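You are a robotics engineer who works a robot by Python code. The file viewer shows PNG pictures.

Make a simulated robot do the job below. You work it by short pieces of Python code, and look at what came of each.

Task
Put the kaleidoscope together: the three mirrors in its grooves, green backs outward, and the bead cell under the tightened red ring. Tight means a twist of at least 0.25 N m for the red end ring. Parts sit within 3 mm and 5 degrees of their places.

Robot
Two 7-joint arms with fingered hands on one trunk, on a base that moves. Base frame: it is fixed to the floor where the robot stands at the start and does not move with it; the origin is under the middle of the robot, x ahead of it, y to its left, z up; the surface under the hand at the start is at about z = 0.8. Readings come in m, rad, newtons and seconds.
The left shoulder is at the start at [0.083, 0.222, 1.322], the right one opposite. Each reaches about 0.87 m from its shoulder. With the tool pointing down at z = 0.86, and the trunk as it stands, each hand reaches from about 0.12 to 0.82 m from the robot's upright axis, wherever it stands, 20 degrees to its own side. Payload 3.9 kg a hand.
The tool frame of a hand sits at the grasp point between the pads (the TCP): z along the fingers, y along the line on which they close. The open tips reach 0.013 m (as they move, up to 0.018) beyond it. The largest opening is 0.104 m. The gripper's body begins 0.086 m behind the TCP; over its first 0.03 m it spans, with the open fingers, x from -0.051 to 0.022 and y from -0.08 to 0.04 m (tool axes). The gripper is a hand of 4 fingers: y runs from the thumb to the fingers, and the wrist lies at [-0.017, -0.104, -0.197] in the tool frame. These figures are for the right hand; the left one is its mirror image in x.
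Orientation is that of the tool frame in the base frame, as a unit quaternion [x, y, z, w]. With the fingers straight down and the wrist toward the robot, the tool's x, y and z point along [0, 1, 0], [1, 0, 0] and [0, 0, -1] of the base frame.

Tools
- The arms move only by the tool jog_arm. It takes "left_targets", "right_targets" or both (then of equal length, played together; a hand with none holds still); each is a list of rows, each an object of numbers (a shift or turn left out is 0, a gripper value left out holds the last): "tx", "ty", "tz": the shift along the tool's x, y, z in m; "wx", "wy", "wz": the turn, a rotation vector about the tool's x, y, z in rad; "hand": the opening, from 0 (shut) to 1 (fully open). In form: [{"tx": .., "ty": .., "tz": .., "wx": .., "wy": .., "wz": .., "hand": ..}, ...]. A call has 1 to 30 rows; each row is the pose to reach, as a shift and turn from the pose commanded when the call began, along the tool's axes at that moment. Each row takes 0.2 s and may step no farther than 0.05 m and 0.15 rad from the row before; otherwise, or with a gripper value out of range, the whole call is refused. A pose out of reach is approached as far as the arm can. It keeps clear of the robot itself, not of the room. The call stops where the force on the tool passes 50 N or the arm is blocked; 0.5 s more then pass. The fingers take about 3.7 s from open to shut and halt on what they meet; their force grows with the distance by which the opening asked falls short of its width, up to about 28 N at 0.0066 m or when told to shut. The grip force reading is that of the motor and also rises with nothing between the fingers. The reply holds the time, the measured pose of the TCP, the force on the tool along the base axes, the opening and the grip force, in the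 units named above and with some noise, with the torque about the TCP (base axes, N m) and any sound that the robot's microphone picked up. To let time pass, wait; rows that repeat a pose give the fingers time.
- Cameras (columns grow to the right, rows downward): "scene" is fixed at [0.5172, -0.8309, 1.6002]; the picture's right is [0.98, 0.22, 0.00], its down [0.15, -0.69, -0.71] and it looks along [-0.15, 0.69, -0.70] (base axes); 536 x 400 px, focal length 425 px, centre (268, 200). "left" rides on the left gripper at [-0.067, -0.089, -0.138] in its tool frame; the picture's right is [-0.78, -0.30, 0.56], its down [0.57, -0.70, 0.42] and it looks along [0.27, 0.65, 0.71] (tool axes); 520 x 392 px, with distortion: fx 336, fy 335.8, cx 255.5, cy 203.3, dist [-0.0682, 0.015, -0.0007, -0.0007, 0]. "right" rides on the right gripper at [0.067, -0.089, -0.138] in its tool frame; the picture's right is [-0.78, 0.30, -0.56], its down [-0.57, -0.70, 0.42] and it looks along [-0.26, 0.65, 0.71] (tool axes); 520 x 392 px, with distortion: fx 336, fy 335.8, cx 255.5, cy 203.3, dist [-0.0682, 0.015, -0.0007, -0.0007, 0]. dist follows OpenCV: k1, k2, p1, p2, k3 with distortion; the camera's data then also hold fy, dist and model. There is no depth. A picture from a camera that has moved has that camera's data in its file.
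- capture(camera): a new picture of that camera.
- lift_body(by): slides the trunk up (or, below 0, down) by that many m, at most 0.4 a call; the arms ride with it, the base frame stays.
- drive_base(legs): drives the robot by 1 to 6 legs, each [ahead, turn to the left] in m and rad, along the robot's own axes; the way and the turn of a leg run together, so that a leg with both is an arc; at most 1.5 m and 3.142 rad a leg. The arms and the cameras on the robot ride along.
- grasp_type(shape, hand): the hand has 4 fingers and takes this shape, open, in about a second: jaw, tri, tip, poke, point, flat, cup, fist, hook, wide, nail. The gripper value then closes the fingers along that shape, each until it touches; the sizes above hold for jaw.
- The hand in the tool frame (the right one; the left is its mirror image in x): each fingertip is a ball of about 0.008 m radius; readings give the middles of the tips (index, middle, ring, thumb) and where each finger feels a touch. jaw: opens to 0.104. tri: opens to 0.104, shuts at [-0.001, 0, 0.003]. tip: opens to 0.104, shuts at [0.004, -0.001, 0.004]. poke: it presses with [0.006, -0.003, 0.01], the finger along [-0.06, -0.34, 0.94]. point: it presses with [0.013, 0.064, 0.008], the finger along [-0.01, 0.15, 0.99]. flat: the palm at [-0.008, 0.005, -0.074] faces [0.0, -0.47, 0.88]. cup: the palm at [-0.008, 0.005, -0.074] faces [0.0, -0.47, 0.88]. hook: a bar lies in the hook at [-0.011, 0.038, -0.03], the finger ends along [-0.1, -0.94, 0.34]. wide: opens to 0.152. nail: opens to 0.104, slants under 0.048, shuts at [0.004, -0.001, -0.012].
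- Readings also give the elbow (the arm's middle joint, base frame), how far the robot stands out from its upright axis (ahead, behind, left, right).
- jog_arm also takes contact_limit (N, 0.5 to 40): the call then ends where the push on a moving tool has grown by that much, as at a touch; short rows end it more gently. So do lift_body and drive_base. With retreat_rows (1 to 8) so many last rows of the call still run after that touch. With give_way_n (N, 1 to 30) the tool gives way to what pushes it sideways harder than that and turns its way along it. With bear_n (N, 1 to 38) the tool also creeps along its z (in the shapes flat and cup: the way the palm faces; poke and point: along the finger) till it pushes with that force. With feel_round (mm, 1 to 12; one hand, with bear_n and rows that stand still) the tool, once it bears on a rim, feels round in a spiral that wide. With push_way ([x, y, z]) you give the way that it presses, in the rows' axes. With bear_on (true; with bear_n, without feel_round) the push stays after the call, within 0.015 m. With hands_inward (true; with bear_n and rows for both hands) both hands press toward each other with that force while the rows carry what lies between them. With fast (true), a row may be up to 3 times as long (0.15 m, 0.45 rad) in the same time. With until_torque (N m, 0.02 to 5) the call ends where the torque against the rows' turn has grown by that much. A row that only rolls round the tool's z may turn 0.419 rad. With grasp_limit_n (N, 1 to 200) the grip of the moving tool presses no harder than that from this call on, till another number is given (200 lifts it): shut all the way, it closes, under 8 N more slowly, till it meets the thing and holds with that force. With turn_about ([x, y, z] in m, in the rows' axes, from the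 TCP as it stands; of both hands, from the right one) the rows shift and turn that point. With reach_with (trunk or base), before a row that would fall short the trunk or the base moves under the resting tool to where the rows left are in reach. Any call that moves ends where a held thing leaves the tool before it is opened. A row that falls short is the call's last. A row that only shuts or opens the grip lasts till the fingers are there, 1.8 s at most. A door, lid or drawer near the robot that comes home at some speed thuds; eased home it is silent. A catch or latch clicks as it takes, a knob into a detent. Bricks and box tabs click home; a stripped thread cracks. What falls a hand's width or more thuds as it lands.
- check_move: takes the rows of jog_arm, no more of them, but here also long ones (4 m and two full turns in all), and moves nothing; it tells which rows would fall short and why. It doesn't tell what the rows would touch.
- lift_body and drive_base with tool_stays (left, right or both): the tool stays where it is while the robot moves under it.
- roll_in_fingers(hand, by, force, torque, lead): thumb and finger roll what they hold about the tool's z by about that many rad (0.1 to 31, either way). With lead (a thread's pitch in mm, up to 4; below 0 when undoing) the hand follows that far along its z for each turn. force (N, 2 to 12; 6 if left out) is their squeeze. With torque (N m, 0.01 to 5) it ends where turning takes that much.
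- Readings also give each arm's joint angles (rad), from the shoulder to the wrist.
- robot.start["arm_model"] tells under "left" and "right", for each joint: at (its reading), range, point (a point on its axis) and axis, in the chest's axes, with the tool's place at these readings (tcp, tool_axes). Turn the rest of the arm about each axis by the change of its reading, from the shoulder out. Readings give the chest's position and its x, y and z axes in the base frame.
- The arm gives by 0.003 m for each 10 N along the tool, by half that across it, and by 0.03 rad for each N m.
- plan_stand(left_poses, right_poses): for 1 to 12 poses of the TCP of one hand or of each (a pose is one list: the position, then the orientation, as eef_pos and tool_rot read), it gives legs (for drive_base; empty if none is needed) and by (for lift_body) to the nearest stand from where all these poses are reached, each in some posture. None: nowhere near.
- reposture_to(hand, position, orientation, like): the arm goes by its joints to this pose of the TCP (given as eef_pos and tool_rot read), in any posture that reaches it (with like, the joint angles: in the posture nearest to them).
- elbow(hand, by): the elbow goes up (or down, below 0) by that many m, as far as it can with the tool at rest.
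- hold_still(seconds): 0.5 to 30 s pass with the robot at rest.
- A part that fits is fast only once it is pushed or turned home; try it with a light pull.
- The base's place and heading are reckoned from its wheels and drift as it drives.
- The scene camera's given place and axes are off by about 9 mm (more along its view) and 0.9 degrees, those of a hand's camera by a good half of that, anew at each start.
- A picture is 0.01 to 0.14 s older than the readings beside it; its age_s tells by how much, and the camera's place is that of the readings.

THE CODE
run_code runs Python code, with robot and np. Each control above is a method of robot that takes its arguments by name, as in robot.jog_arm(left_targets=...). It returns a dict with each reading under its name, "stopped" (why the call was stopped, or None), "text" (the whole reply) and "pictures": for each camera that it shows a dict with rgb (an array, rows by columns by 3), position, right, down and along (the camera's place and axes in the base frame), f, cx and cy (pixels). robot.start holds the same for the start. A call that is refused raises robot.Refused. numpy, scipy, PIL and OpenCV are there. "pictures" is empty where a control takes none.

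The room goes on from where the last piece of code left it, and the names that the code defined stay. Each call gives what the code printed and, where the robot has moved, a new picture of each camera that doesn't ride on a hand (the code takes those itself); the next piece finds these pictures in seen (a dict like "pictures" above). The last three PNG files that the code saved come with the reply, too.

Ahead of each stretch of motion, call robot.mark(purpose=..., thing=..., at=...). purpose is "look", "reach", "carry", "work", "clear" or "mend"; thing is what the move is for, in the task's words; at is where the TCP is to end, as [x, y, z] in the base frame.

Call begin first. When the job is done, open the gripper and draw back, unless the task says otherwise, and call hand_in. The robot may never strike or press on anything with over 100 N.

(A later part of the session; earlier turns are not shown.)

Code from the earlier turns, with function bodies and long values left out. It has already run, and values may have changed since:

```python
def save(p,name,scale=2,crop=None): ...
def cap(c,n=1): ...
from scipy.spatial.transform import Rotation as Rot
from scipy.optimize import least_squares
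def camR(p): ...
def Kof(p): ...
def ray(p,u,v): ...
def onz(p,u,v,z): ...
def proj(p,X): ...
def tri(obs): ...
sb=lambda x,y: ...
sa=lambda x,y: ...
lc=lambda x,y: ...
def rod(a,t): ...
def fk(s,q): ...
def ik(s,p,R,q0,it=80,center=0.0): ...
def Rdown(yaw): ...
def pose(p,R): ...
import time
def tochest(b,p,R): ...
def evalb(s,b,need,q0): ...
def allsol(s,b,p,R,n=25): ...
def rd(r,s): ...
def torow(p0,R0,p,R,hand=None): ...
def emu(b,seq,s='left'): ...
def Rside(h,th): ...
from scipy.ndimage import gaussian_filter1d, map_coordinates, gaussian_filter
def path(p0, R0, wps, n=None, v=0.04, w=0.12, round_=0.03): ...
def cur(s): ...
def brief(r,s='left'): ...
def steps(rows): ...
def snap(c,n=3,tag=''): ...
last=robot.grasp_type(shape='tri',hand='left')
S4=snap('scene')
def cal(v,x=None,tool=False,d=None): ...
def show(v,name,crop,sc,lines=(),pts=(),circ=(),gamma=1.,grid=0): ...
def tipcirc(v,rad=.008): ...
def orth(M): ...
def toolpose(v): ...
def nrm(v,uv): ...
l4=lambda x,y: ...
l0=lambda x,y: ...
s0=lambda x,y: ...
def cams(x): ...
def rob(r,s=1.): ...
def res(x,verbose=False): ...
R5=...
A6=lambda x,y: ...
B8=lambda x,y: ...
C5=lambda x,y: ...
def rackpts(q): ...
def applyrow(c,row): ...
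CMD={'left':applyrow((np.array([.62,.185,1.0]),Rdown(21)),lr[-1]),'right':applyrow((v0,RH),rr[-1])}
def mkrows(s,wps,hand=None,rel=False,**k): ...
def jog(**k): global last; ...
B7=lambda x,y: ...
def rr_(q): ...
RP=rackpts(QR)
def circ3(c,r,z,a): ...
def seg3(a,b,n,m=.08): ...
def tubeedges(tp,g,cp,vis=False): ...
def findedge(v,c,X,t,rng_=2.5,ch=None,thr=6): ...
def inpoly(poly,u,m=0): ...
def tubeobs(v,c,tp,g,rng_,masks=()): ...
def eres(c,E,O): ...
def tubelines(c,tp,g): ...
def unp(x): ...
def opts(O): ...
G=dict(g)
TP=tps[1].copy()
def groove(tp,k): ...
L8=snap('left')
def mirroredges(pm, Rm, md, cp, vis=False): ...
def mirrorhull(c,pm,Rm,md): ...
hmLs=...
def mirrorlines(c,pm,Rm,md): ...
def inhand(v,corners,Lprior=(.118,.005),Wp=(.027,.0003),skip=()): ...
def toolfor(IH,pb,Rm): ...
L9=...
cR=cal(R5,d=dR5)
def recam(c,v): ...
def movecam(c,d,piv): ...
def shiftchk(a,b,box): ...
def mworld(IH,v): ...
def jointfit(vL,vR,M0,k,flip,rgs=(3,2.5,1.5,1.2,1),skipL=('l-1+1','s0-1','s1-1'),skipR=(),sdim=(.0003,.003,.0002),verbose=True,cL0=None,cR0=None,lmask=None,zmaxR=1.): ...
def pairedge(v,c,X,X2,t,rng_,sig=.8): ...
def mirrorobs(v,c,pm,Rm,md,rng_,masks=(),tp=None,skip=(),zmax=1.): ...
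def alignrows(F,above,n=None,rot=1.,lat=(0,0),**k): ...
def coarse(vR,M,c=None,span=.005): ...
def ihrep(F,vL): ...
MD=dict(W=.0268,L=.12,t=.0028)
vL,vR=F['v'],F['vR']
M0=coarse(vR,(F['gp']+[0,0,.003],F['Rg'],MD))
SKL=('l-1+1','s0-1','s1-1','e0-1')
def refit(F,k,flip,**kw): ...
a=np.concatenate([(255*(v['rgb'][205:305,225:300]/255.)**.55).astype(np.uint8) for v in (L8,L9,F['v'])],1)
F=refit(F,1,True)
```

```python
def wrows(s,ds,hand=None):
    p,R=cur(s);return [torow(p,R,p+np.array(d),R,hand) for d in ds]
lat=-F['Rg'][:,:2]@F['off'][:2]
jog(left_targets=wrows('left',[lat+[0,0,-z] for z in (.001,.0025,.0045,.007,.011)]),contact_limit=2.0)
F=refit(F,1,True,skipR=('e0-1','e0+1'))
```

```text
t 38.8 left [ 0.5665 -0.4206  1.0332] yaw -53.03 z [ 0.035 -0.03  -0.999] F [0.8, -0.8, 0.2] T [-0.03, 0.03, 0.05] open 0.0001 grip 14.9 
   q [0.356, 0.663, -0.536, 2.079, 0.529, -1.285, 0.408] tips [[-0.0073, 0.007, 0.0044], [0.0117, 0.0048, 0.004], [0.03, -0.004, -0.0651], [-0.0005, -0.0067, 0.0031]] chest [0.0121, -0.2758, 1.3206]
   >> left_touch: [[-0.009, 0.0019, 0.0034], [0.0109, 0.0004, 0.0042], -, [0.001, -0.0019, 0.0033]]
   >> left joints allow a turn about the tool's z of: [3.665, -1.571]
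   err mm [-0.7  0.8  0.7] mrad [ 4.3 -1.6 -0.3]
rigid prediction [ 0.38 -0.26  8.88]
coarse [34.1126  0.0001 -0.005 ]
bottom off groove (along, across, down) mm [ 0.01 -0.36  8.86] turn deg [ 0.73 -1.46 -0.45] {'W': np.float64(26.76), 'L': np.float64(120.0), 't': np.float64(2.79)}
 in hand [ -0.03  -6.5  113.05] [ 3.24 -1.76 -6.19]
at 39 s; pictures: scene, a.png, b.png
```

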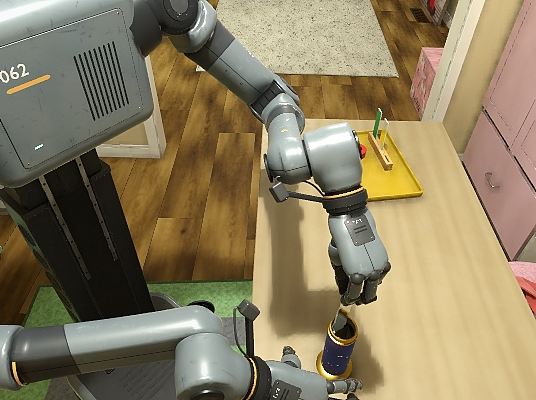

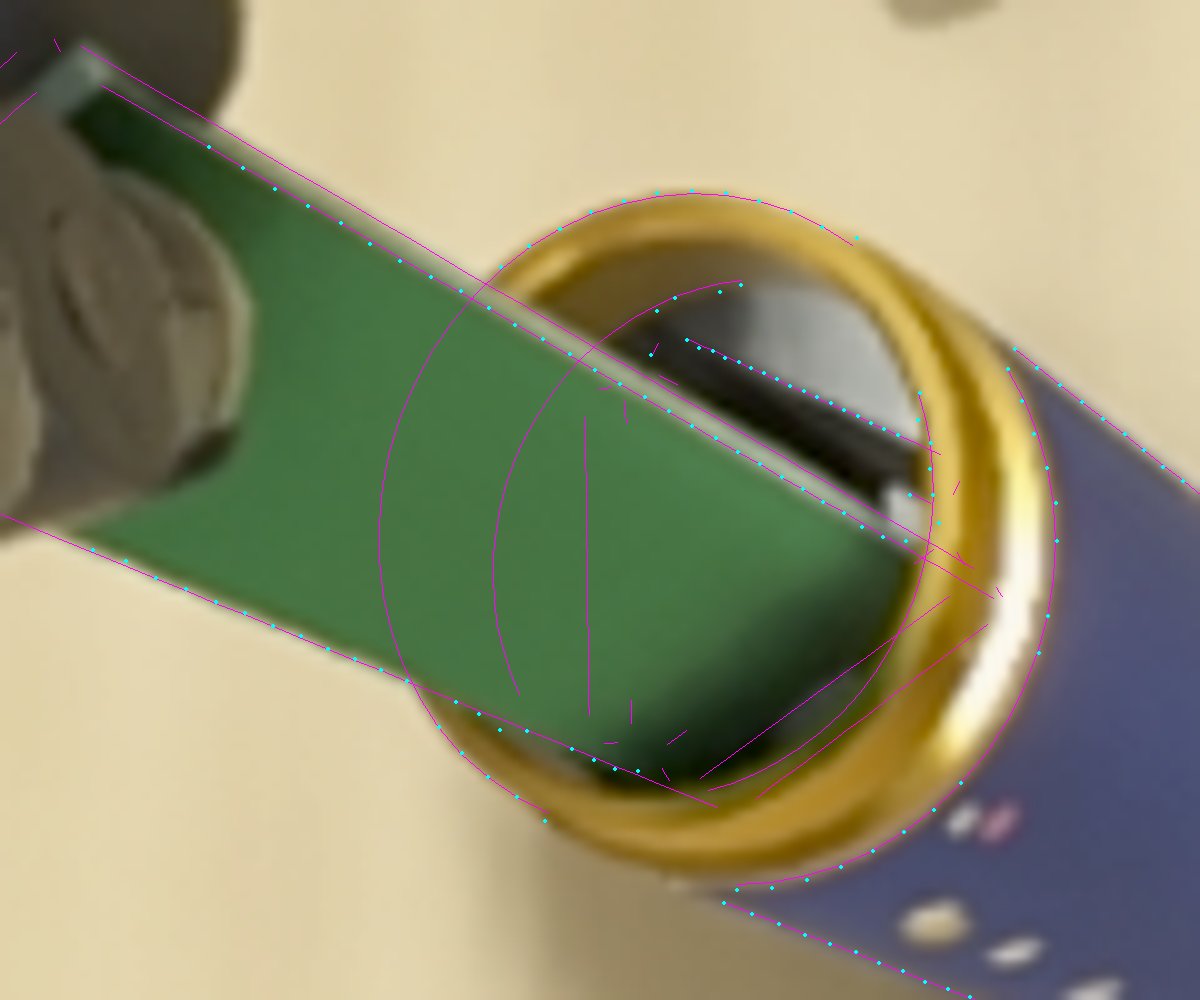

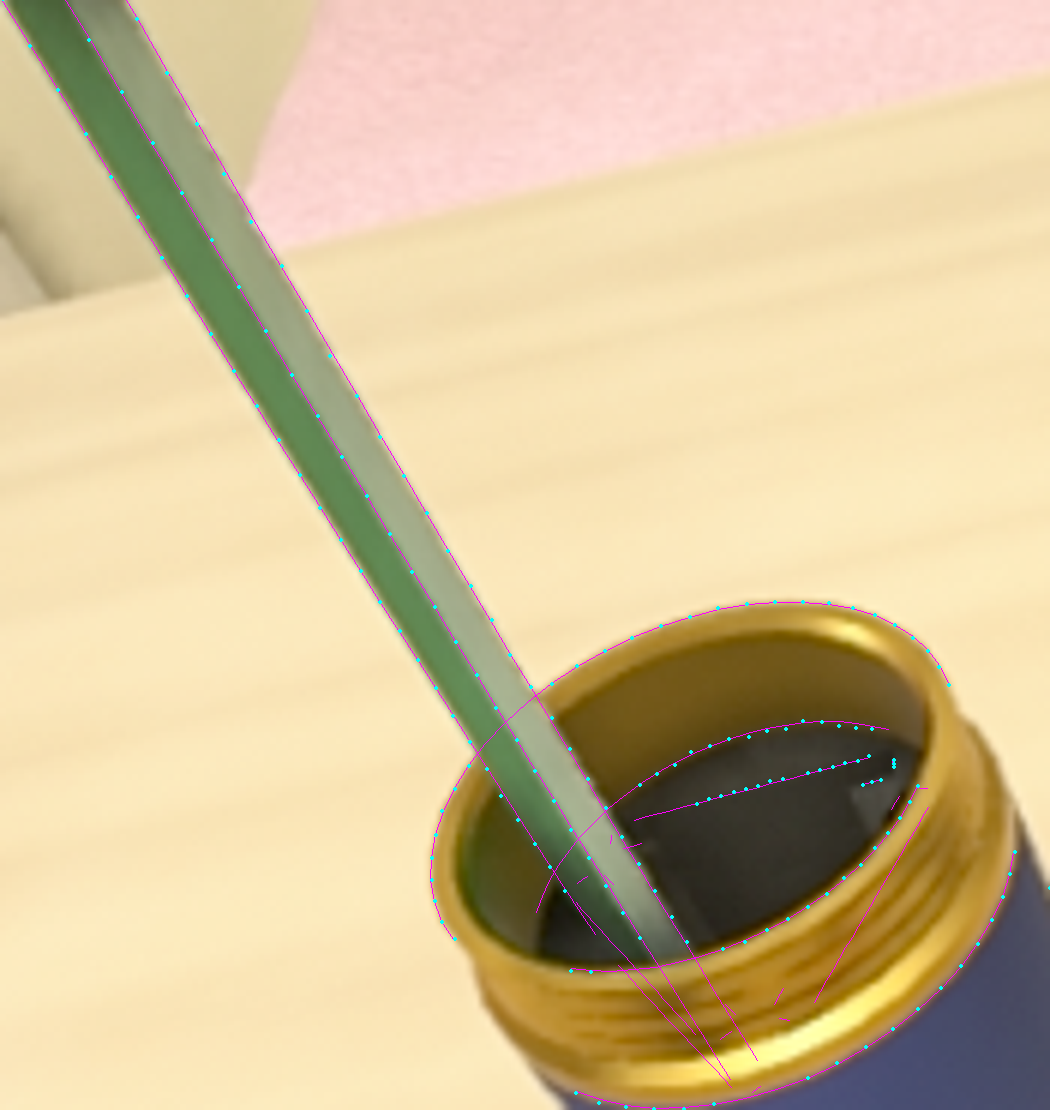

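```python
def sliderows(F,zend):
    p,R=cur('left');pm,Rm,_=F['M'];dR=F['Rg']@Rm.T
    p1=np.r_[F['gp'][:2],pm[2]-.015]+dR@(p-pm);p2=np.r_[p1[:2],zend]
    out=path(p,R,[(p1,dR@R)],n=3);n=int(np.ceil((p1[2]-zend)/.005))
    out+=[(p1+(p2-p1)*(i+1)/n,dR@R) for i in range(n)]
    return [torow(p,R,a,b) for a,b in out]
def vispose(F):
    c=F['cs'][0];ct=cal(F['v'],tool=True);R=camR(c)@camR(ct).T;return c['position']-R@ct['position'],R
print(vispose(F)[0])
jog(left_targets=sliderows(F,.957),contact_limit=3.0)
vL=snap('left');vR=snap('right');show(vL,'a.png',(190,180,420,370),5,gamma=.7);show(vR,'b.png',(0,80,240,370),4,lines=tubelines(cR,TP,G),gamma=.7)
```

```text
[ 0.5683 -0.421   1.0305]
t 42.5 left [ 0.5636 -0.4209  0.9558] yaw -53.69 z [ 0.057 -0.027 -0.998] F [1.3, -0.7, 0.4] T [0.01, 0.0, 0.03] open 0.0001 grip 14.8 
   q [0.267, 0.628, -0.627, 1.963, 0.394, -1.098, 0.386] tips [[-0.0073, 0.0073, 0.0033], [0.0117, 0.0048, 0.004], [0.03, -0.004, -0.0651], [-0.0003, -0.0084, 0.0034]] chest [0.0121, -0.2758, 1.3206]
   >> left_touch: [[-0.0083, 0.0025, 0.0032], [0.0113, 0.0003, 0.0045], -, [0.0012, -0.0021, 0.0025]]
   >> left joints allow a turn about the tool's z of: [3.665, -1.396]
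   err mm [-0.5  2.  -0.6] mrad [-0.3  3.5 -2.7]
at 43 s; pictures: scene, a.png, b.png
```

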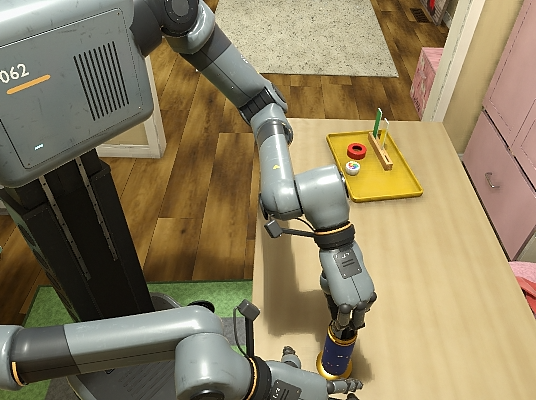

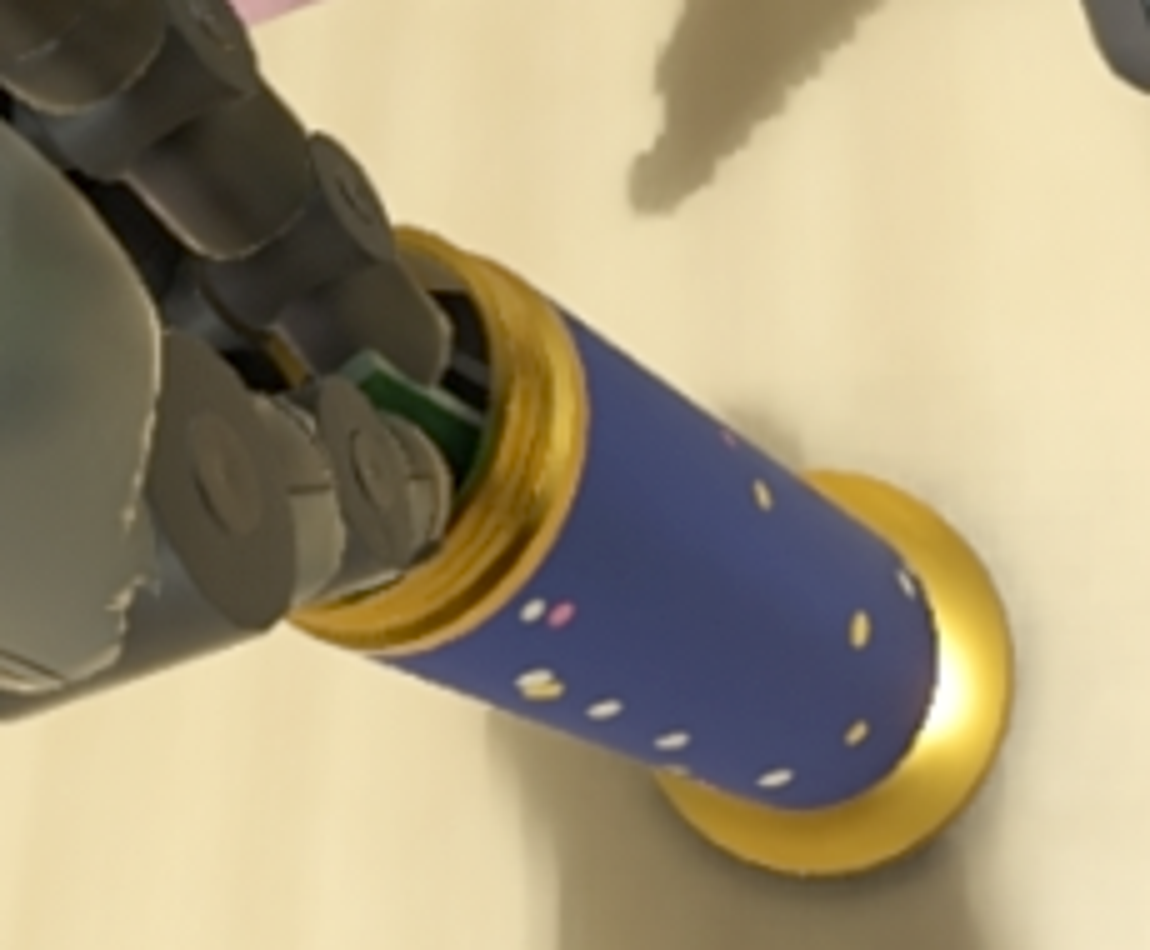

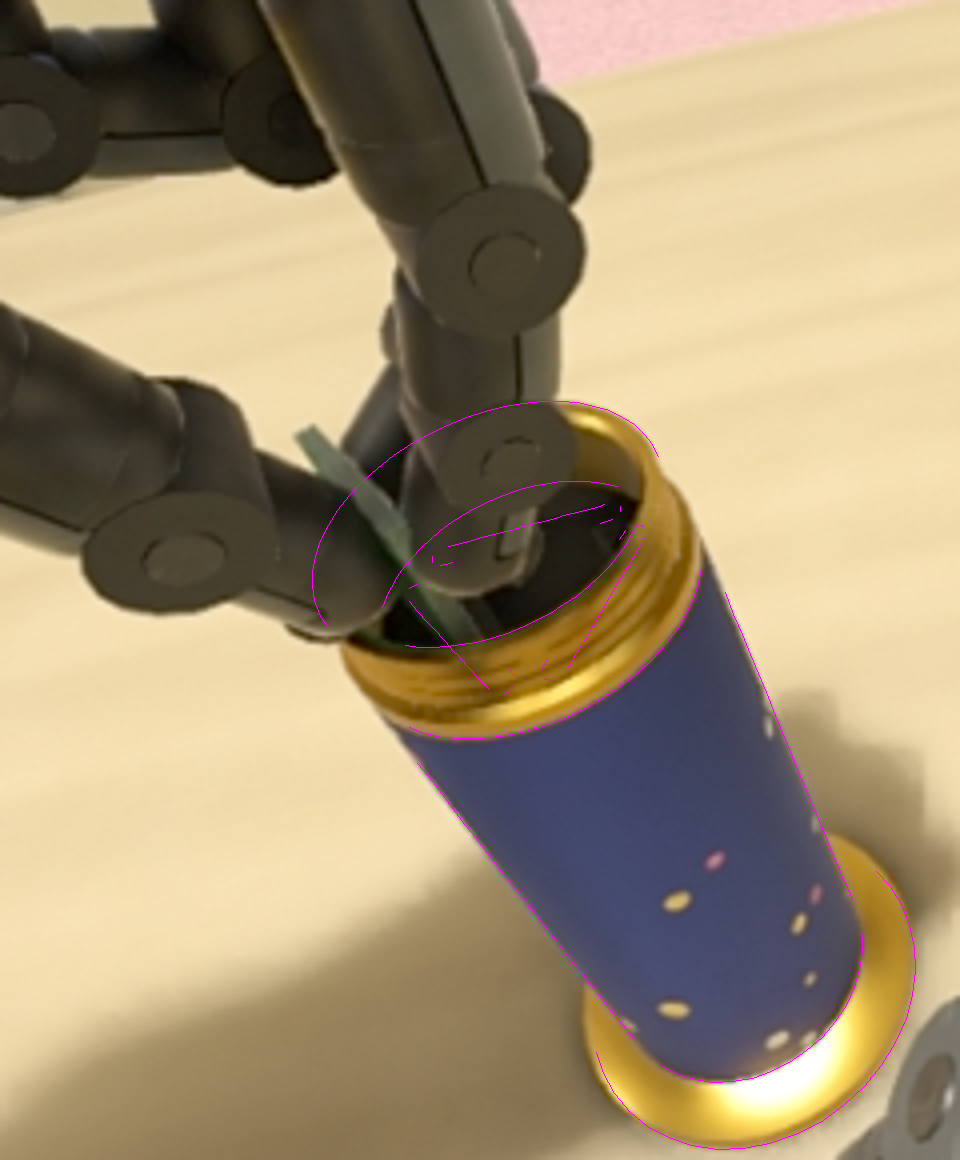

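```python
p,R=cur('left')
robot.mark(purpose='clear',thing='first mirror',at=[float(p[0]),float(p[1]),1.0])
rows=wrows('left',[[0,0,.001],[0,0,.002],[0,0,.003],[0,0,.006],[0,.002,.018],[0,.01,.035],[0,.02,.045]],hand=.3)
jog(left_targets=rows)
vL=snap('left');vR=snap('right');show(vL,'a.png',(220,180,450,370),5,gamma=.6);show(vR,'b.png',(70,170,190,280),9,lines=tubelines(cR,TP,G),gamma=.55)
```

```text
t 44.4 left [ 0.5618 -0.4016  1.0008] yaw -53.69 z [ 0.057 -0.027 -0.998] F [-0.1, 0.0, 1.0] T [-0.01, -0.01, 0.0] open 0.0311 grip 0.0 
   q [0.262, 0.695, -0.546, 2.089, 0.478, -1.194, 0.379] tips [[-0.0092, 0.0246, 0.0044], [0.0106, 0.024, 0.0039], [0.03, -0.0078, -0.0539], [0.0001, -0.0245, 0.0023]] chest [0.012, -0.2756, 1.3206]
   >> left joints allow a turn about the tool's z of: [3.665, -1.745]
   err mm [-2.1  1.3 -0.6] mrad [-0.3  3.5 -2.7]
at 44 s; pictures: scene, a.png, b.png
```

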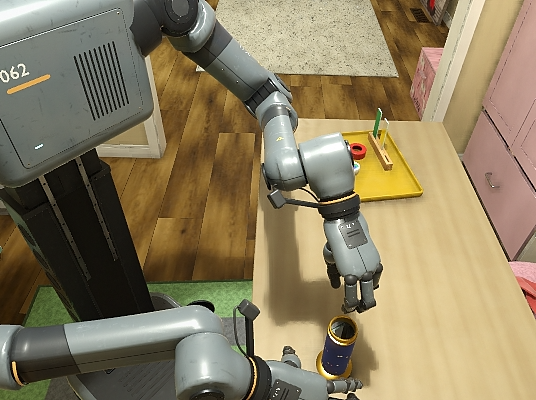

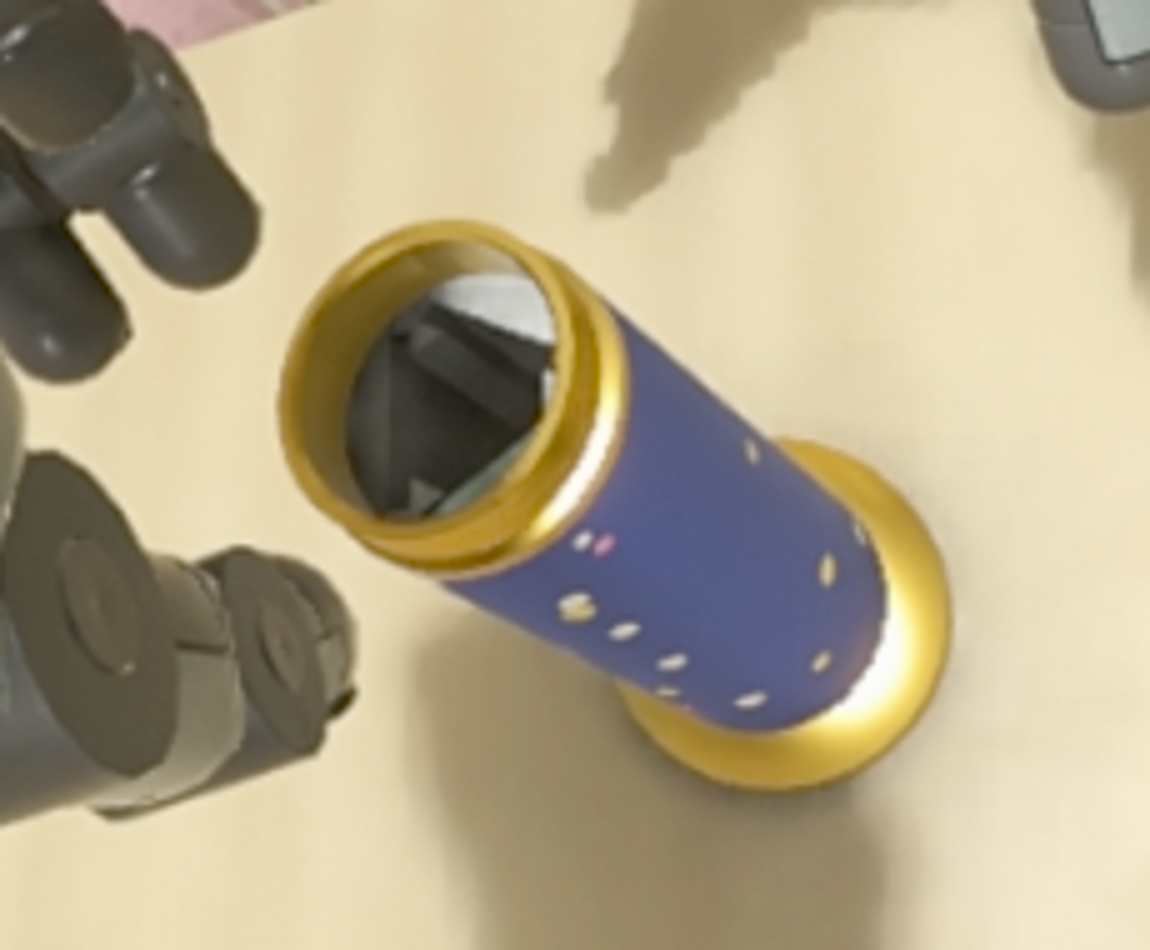

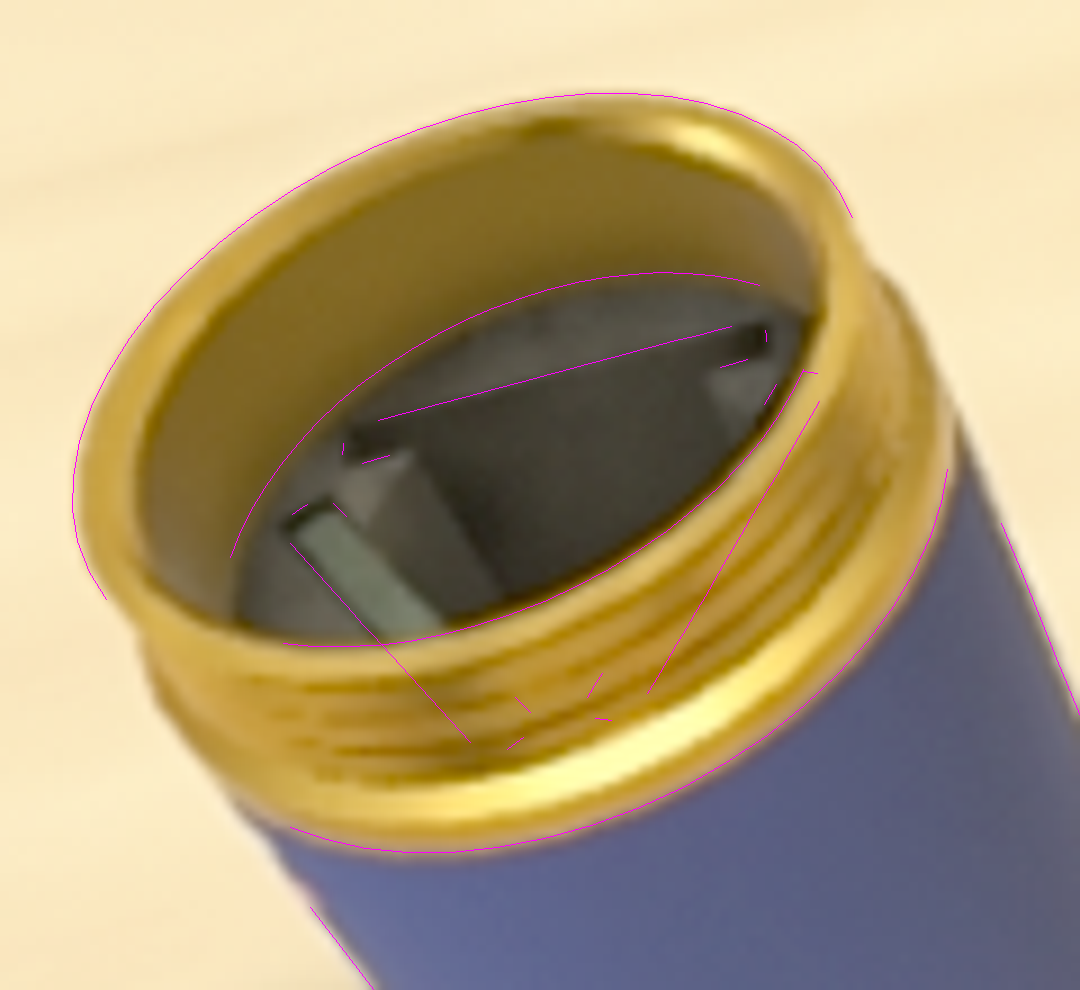

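```python
CMD['left']=(CMD['left'][0]+[-.001,.0008,0],CMD['left'][1])
Sx=snap('scene');sh=shiftchk(S4,Sx,(345,180,425,205));print(sh)
c=cal(L8);a,b=onz(c,*A6(314,817),.9258),onz(c,*A6(133,927),.9258);print((a+b)/2,np.linalg.norm(a-b))
Rg=Rdown(21.6);g1=np.array([.6500,.2003,.9196])+.0016*Rg[:,0];g2=g1+.054*Rg[:,0]+.0004*Rg[:,1];print(g1,g2)
robot.mark(purpose='reach',thing='second mirror',at=g2.tolist())
p0=CMD['left'][0]
rows=mkrows('left',[(p0+[0,.06,.02],Rdown(-45)),(g2+[0,-.04,.075],Rg),(g2+[0,0,.045],Rg),(g2,Rg)],round_=.015)
t=robot.check_move(left_targets=rows)['text'];print(len(rows),steps(rows),t)
if t.startswith('every') and np.abs(sh[1]).max()<.3:
    jog(left_targets=rows)
    vL=snap('left');show(vL,'a.png',(190,180,400,350),6,circ=tipcirc(vL),pts=proj(cal(vL),np.array(list(RP.values()))));save(vL,'l.png')
```

```text
(0.49, array([-0.03,  0.  ], dtype=float32))
[0.6298 0.2518 0.9258] 0.026989288354160694
[0.6494 0.2018 0.9196] [0.6299 0.2521 0.9196]
20 (np.float64(0.038974814320490235), np.float64(0.0873851761244609)) every row is in reach
left fingertips at the last pose, as now bent (base frame): [[0.655, 0.253, 0.916], [0.648, 0.271, 0.916], [0.612, 0.277, 0.974], [0.607, 0.243, 0.917]]
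t 48.7 left [0.6294 0.2526 0.922 ] yaw 21.60 z [-0.001  0.003 -1.   ] F [-0.2, -0.2, -0.4] T [0.0, 0.02, -0.03] open 0.031 grip 0.0 
   q [-0.414, 0.78, 0.534, 1.487, 0.654, -0.913, 0.375] tips [[-0.0092, 0.0246, 0.0044], [0.0106, 0.024, 0.0039], [0.03, -0.0078, -0.0539], [0.0001, -0.0245, 0.0023]] chest [0.0121, -0.2756, 1.3207]
   >> left joints allow a turn about the tool's z of: [1.222, -2.094]
   err mm [-0.5  0.5  2.4] mrad [2.8 0.5 0. ]
at 49 s; pictures: scene, a.png, l.png
```

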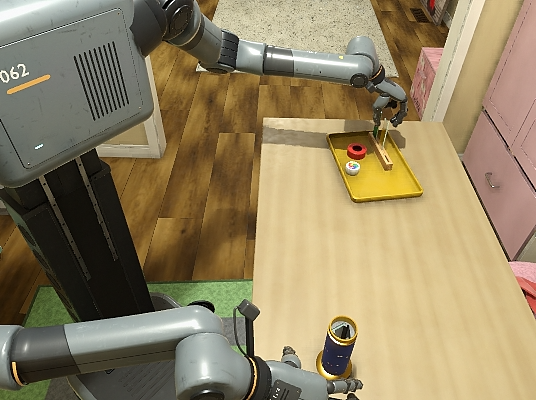

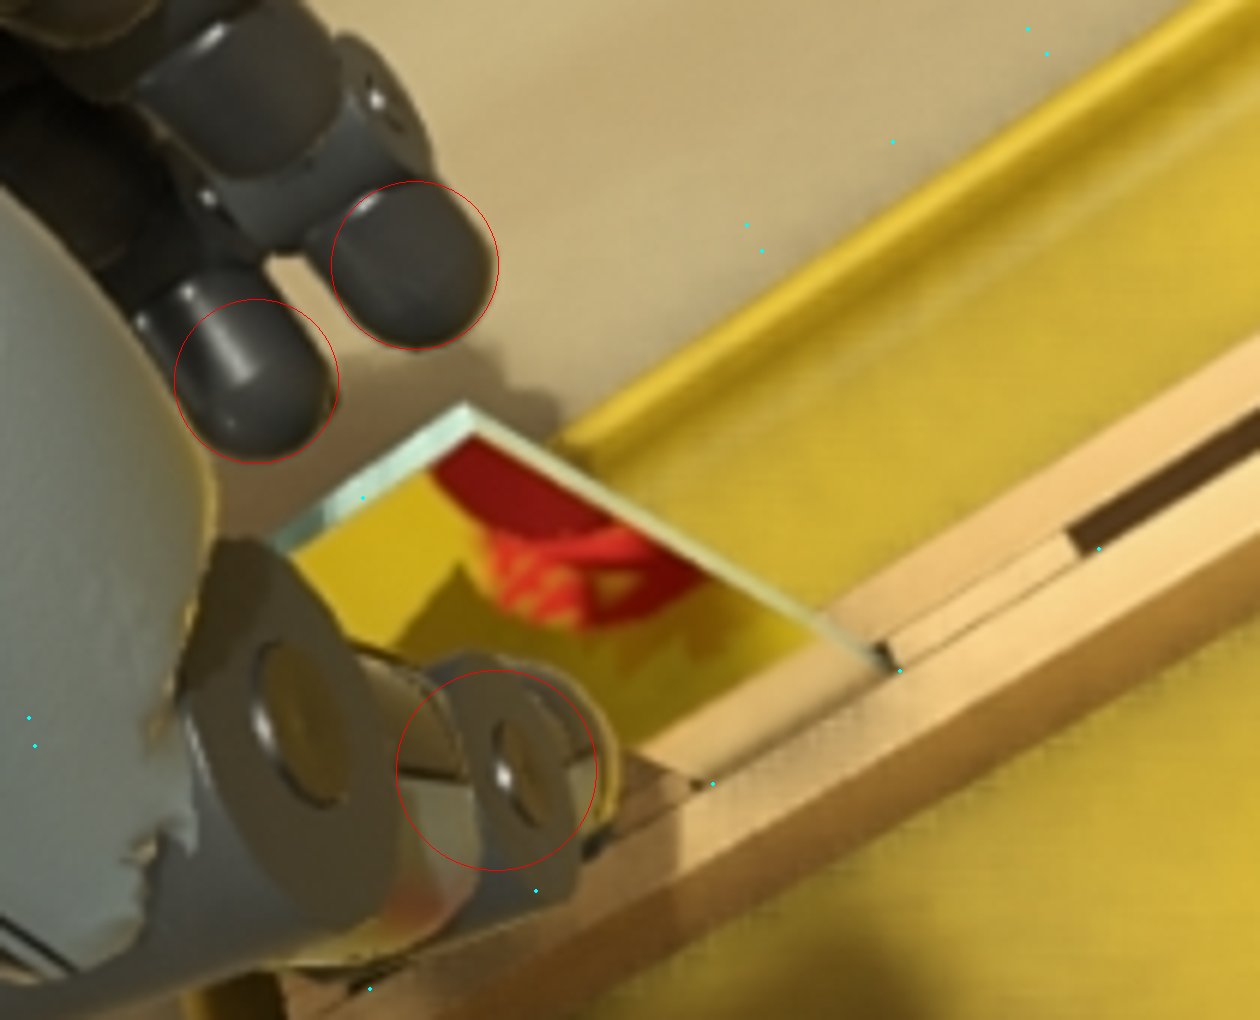

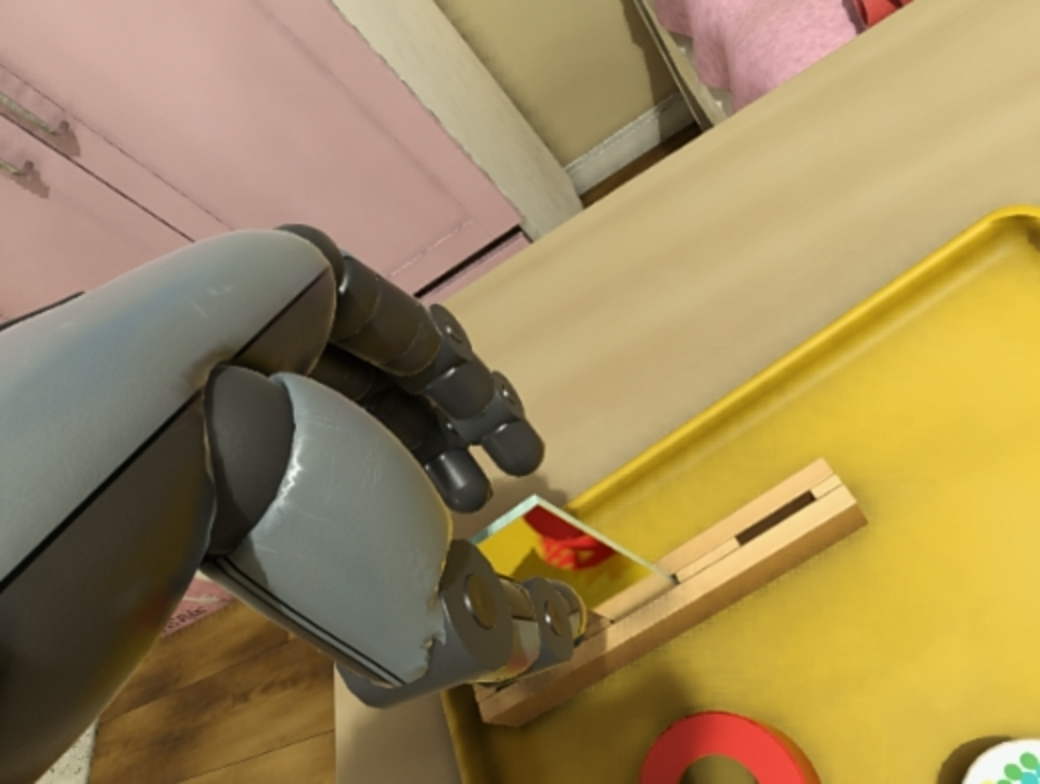

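```python
LG2=vL;print(onz(cal(vL,tool=True),*A6(477,433),-.0055)+[.0134,.0014,0])
jog(left_targets=[dict(hand=0.)],grasp_limit_n=15)
gp,ga=groove(TP,2)
if last['left_grasp_force']>8:
    robot.mark(purpose='carry',thing='second mirror',at=[float(gp[0]),float(gp[1]),0.956])
    jog(left_targets=[dict(tz=-z) for z in (.003,.010,.02,.032,.044,.05)])
L10=snap('left');show(L10,'a.png',(190,180,400,350),6)
```

```text
[ 0.0009 -0.0003 -0.0055]
t 50.4 left [0.6297 0.2526 0.9217] yaw 21.60 z [-0.001  0.003 -1.   ] F [0.5, -0.3, 0.2] T [0.0, 0.0, 0.0] open 0.0009 grip 14.7 
   q [-0.415, 0.78, 0.534, 1.489, 0.653, -0.913, 0.377] tips [[-0.0061, 0.0045, 0.0044], [0.011, 0.005, 0.0029], [0.0304, -0.0074, -0.0551], [0.0008, -0.0121, 0.0024]] chest [0.0117, -0.2759, 1.321]
   >> left_mean force: [0.13, 0.09, 0.45]
   >> left_touch: [[-0.0069, -0.0007, 0.0041], [0.0108, -0.0005, 0.0032], -, [-0.0001, -0.0039, 0.002]]
   >> right_mean force: [-0.01, -0.07, 0.14]
   >> left joints allow a turn about the tool's z of: [1.222, -2.094]
   err mm [-0.2  0.5  2.1] mrad [2.8 0.5 0. ]
t 52.0 left [0.6295 0.252  0.971 ] yaw 21.60 z [ 0.001  0.002 -1.   ] F [0.0, 0.1, -0.4] T [-0.02, 0.0, 0.05] open 0.0001 grip 15.8 
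   q [-0.457, 0.822, 0.609, 1.587, 0.698, -1.018, 0.391] tips [[-0.0061, 0.0045, 0.0044], [0.011, 0.0042, 0.0027], [0.03, -0.0042, -0.0652], [0.0004, -0.0095, 0.0019]] chest [0.0113, -0.2761, 1.321]
   >> left_touch: [[-0.0072, -0.001, 0.0042], [0.0108, -0.0015, 0.0032], -, [-0.0001, -0.0039, 0.0026]]
   >> left joints allow a turn about the tool's z of: [1.396, -2.269]
   err mm [-0.4 -0.1  1.4] mrad [ 1.7 -1.1  0. ]
at 52 s; pictures: scene, a.png
```

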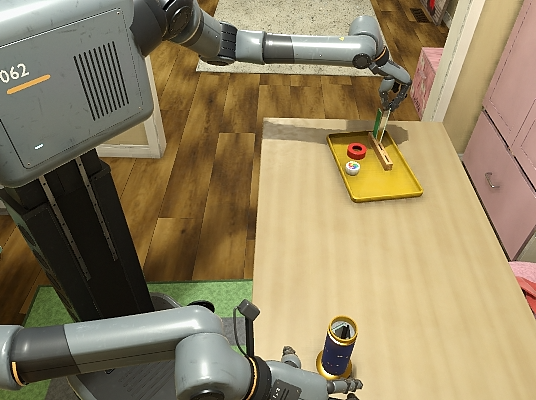

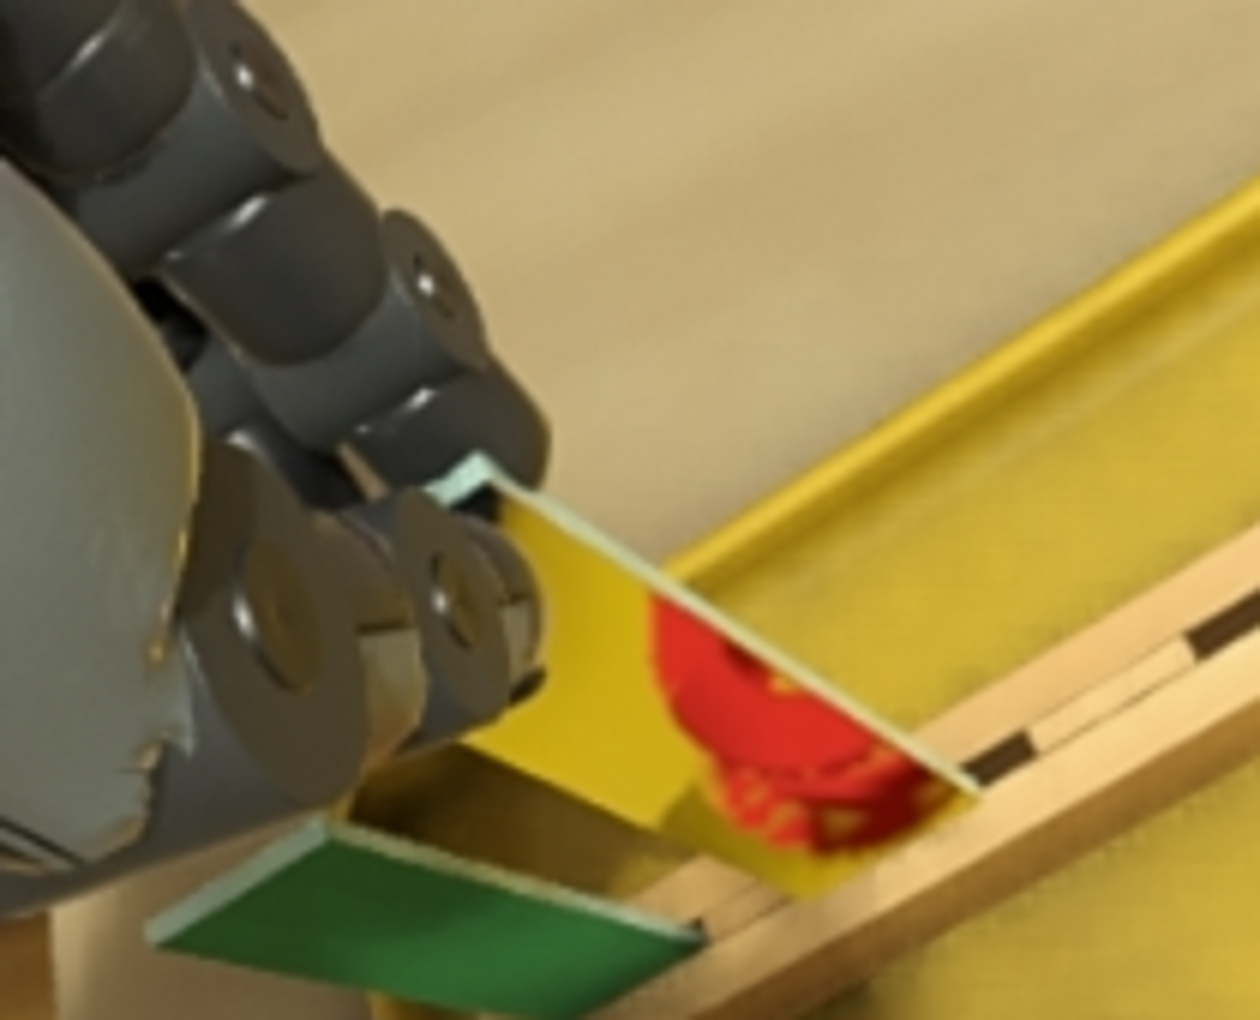

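```python
def inhand(v,corners,Lprior=(.1195,.001),Wp=(.0268,.0001),skip=('l-1+1',),mask=None):
    c=cal(v,tool=True);tp_=np.array(v['r']['left_fingertips']);pc=(tp_[0]+tp_[1])/4+tp_[3]/2
    def un(x): return x[:3],Rot.from_rotvec(x[3:6]).as_matrix(),dict(W=x[6],L=x[7],t=MD['t'])
    def f(x):
        pm,Rm,md=un(x);return np.r_[np.concatenate([(proj(c,pm+Rm@np.array([a*md['W']/2,b*md['t']/2,-k*md['L']]))[0]-uv)/.5 for (a,b,k),uv in corners.items()]),(pc-pm)@Rm[:,1]/.0005,(x[6]-Wp[0])/Wp[1],(x[7]-Lprior[0])/Lprior[1],x[3:6]/.1]
    x=least_squares(f,np.r_[0,0,.1,0,0,0,Wp[0],Lprior[0]],x_scale=.001).x
    for rg in(1.5,1):
        O=mirrorobs(v,c,*un(x),rg,[hmLs if mask is None else mask],skip=skip+('s0-1','s1-1'))
        so=least_squares(lambda x:np.r_[rob(eres(c,mirroredges(*un(x),c['position']),O)/.6,1),f(x)],x,x_scale=.001);x=so.x
    pm,Rm,md=un(x);print('bottom',pm*1e3,'top',(pm-Rm[:,2]*md['L'])*1e3,'rot deg',np.degrees(x[3:6]))
    show(v,'c.png',(240,230,380,345),6,lines=mirrorlines(c,*un(x)),pts=opts(O));return un(x)
hmLs=np.array([(0,155),(105,110),(150,106),(200,140),(255,200),(283,245),(282,262),(283,275),(282,296),(250,311),(190,334),(160,345),(100,295),(0,385)])
IH=inhand(L10,{(-1,-1,0):A6(981,796),(1,-1,0):A6(812,902),(-1,-1,1):A6(492,483)})
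pT,RT=toolfor(IH,gp+[0,0,.03],Rdown(ga))
p0=CMD['left'][0]
rows=mkrows('left',[(p0+[0,-.05,.05],Rdown(12)),(pT+[.02,.12,.015],Rdown(-88)),(pT,RT)],round_=.04)
t=robot.check_move(left_targets=rows)['text'];print(pT,len(rows),steps(rows),t)
sh=shiftchk(R5,snap('right'),(140,280,220,360));print(sh)
if t.startswith('every') and .105<IH[0][2]<.122 and np.abs(sh[1]).max()<1:
    jog(left_targets=rows)
    vL=snap('left');vR=snap('right');M=mworld(IH,vL)
    F=jointfit(vL,vR,coarse(vR,(M[0],M[1],MD)),2,False,rgs=(2.5,2,2,1.5,1.2,1),sdim=(.0001,.001,.0001));F['v'],F['vR']=vL,vR;ihrep(F,vL)
```

```text
bottom [  5.484   -7.3108 118.8629] top [ 3.1954 -2.2429 -0.7508] rot deg [ 2.4159  1.1172 -1.0283]
[ 0.5687 -0.4395  1.0753] 21 (np.float64(0.039485809626247384), np.float64(0.11985519645993553)) every row is in reach
left fingertips at the last pose, as now bent (base frame): [[0.561, -0.441, 1.071], [0.578, -0.447, 1.072], [0.601, -0.443, 1.139], [0.572, -0.43, 1.072]]
(0.99, array([-0.05,  0.26], dtype=float32))
t 56.7 left [ 0.5688 -0.4397  1.0728] yaw -108.16 z [-0.033 -0.031 -0.999] F [0.1, 0.5, -0.3] T [0.0, 0.03, -0.02] open 0.0001 grip 15.3 
   q [0.705, 0.764, -0.51, 1.758, 1.48, -1.381, -0.625] tips [[-0.0061, 0.0045, 0.0044], [0.011, 0.0042, 0.0027], [0.03, -0.0042, -0.0652], [0.0004, -0.0095, 0.0019]] chest [0.0114, -0.2764, 1.3214]
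   >> left_touch: [[-0.0069, -0.0013, 0.0039], [0.0113, -0.0009, 0.0029], -, [-0.0004, -0.0038, 0.0026]]
   >> left joints allow a turn about the tool's z of: [2.618, -2.094]
   err mm [ 0.1 -0.2 -2.5] mrad [3.1 2.  2.1]
coarse [31.1166 -0.0041  0.05  ]
bottom off groove (along, across, down) mm [ -1.03  -4.21 -27.59] turn deg [ 2.5  -1.58  0.  ] {'W': np.float64(26.97), 'L': np.float64(120.0), 't': np.float64(2.66)}
 sd [0.09 0.06 0.15 1.44 1.19 3.16 0.06 1.   0.05] 
 camL [ 2.  -0.2 -1.  -3.1 -3.1 -1.2] camR [ 0.3 -0.3 -0.   2.3  1.   1.4]
  {'l-1-1': (30, 0.01, 0.41), 'l+1-1': (25, 0.09, 0.27), 'e0-1': (16, -0.28, 0.17)}
    {'rimo': (16, 0.02), 'rimi': (19, 0.21), 'ins': (4, 0.3), 'col': (20, -0.19), 'bb': (16, 0.12), 'fl': (18, -0.03), 'sil-1': (19, -0.12), 'sil1': (19, 0.02), 'w0': (19, -0.0), 'we0-1': (3, -0.31), 'wl0-1': (3, 0.21), 'wl01': (3, -0.1), 'w1': (17, 0.03), 'wl1-1': (3, 0.04), 'we11': (3, -0.41), 'wl11': (3, 0.26), 'w2': (20, 0.11), 'we2-1': (3, 0.25), 'wl2-1': (3, 0.22), 'we21': (3, 0.31), 'wl21': (3, -0.11)}
  {'l-1-1': (25, -0.01, 0.19), 'l-1+1': (27, 0.1, 0.06), 'l+1+1': (25, 0.0, 0.14), 's0-1': (1, -0.81, 0.0), 'e0+1': (4, -0.46, 0.41)}
    {'rimo': (20, -0.09), 'rimi': (20, 0.01), 'ins': (20, 0.41), 'col': (20, 0.11), 'bb': (16, -0.0), 'fl': (17, 0.0), 'sil-1': (20, 0.0), 'sil1': (20, 0.09), 'w0': (20, -0.2), 'we0-1': (3, 0.39), 'wl0-1': (3, 0.0), 'we01': (3, 0.1), 'wl01': (3, 0.1), 'w1': (9, -0.3), 'we1-1': (3, 0.2), 'wl1-1': (3, -0.6)}
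 in hand [  2.66 -10.87 117.77] [ 4.88 -0.55 -1.03]
at 57 s; pictures: scene, c.png, a.png, b.png
```

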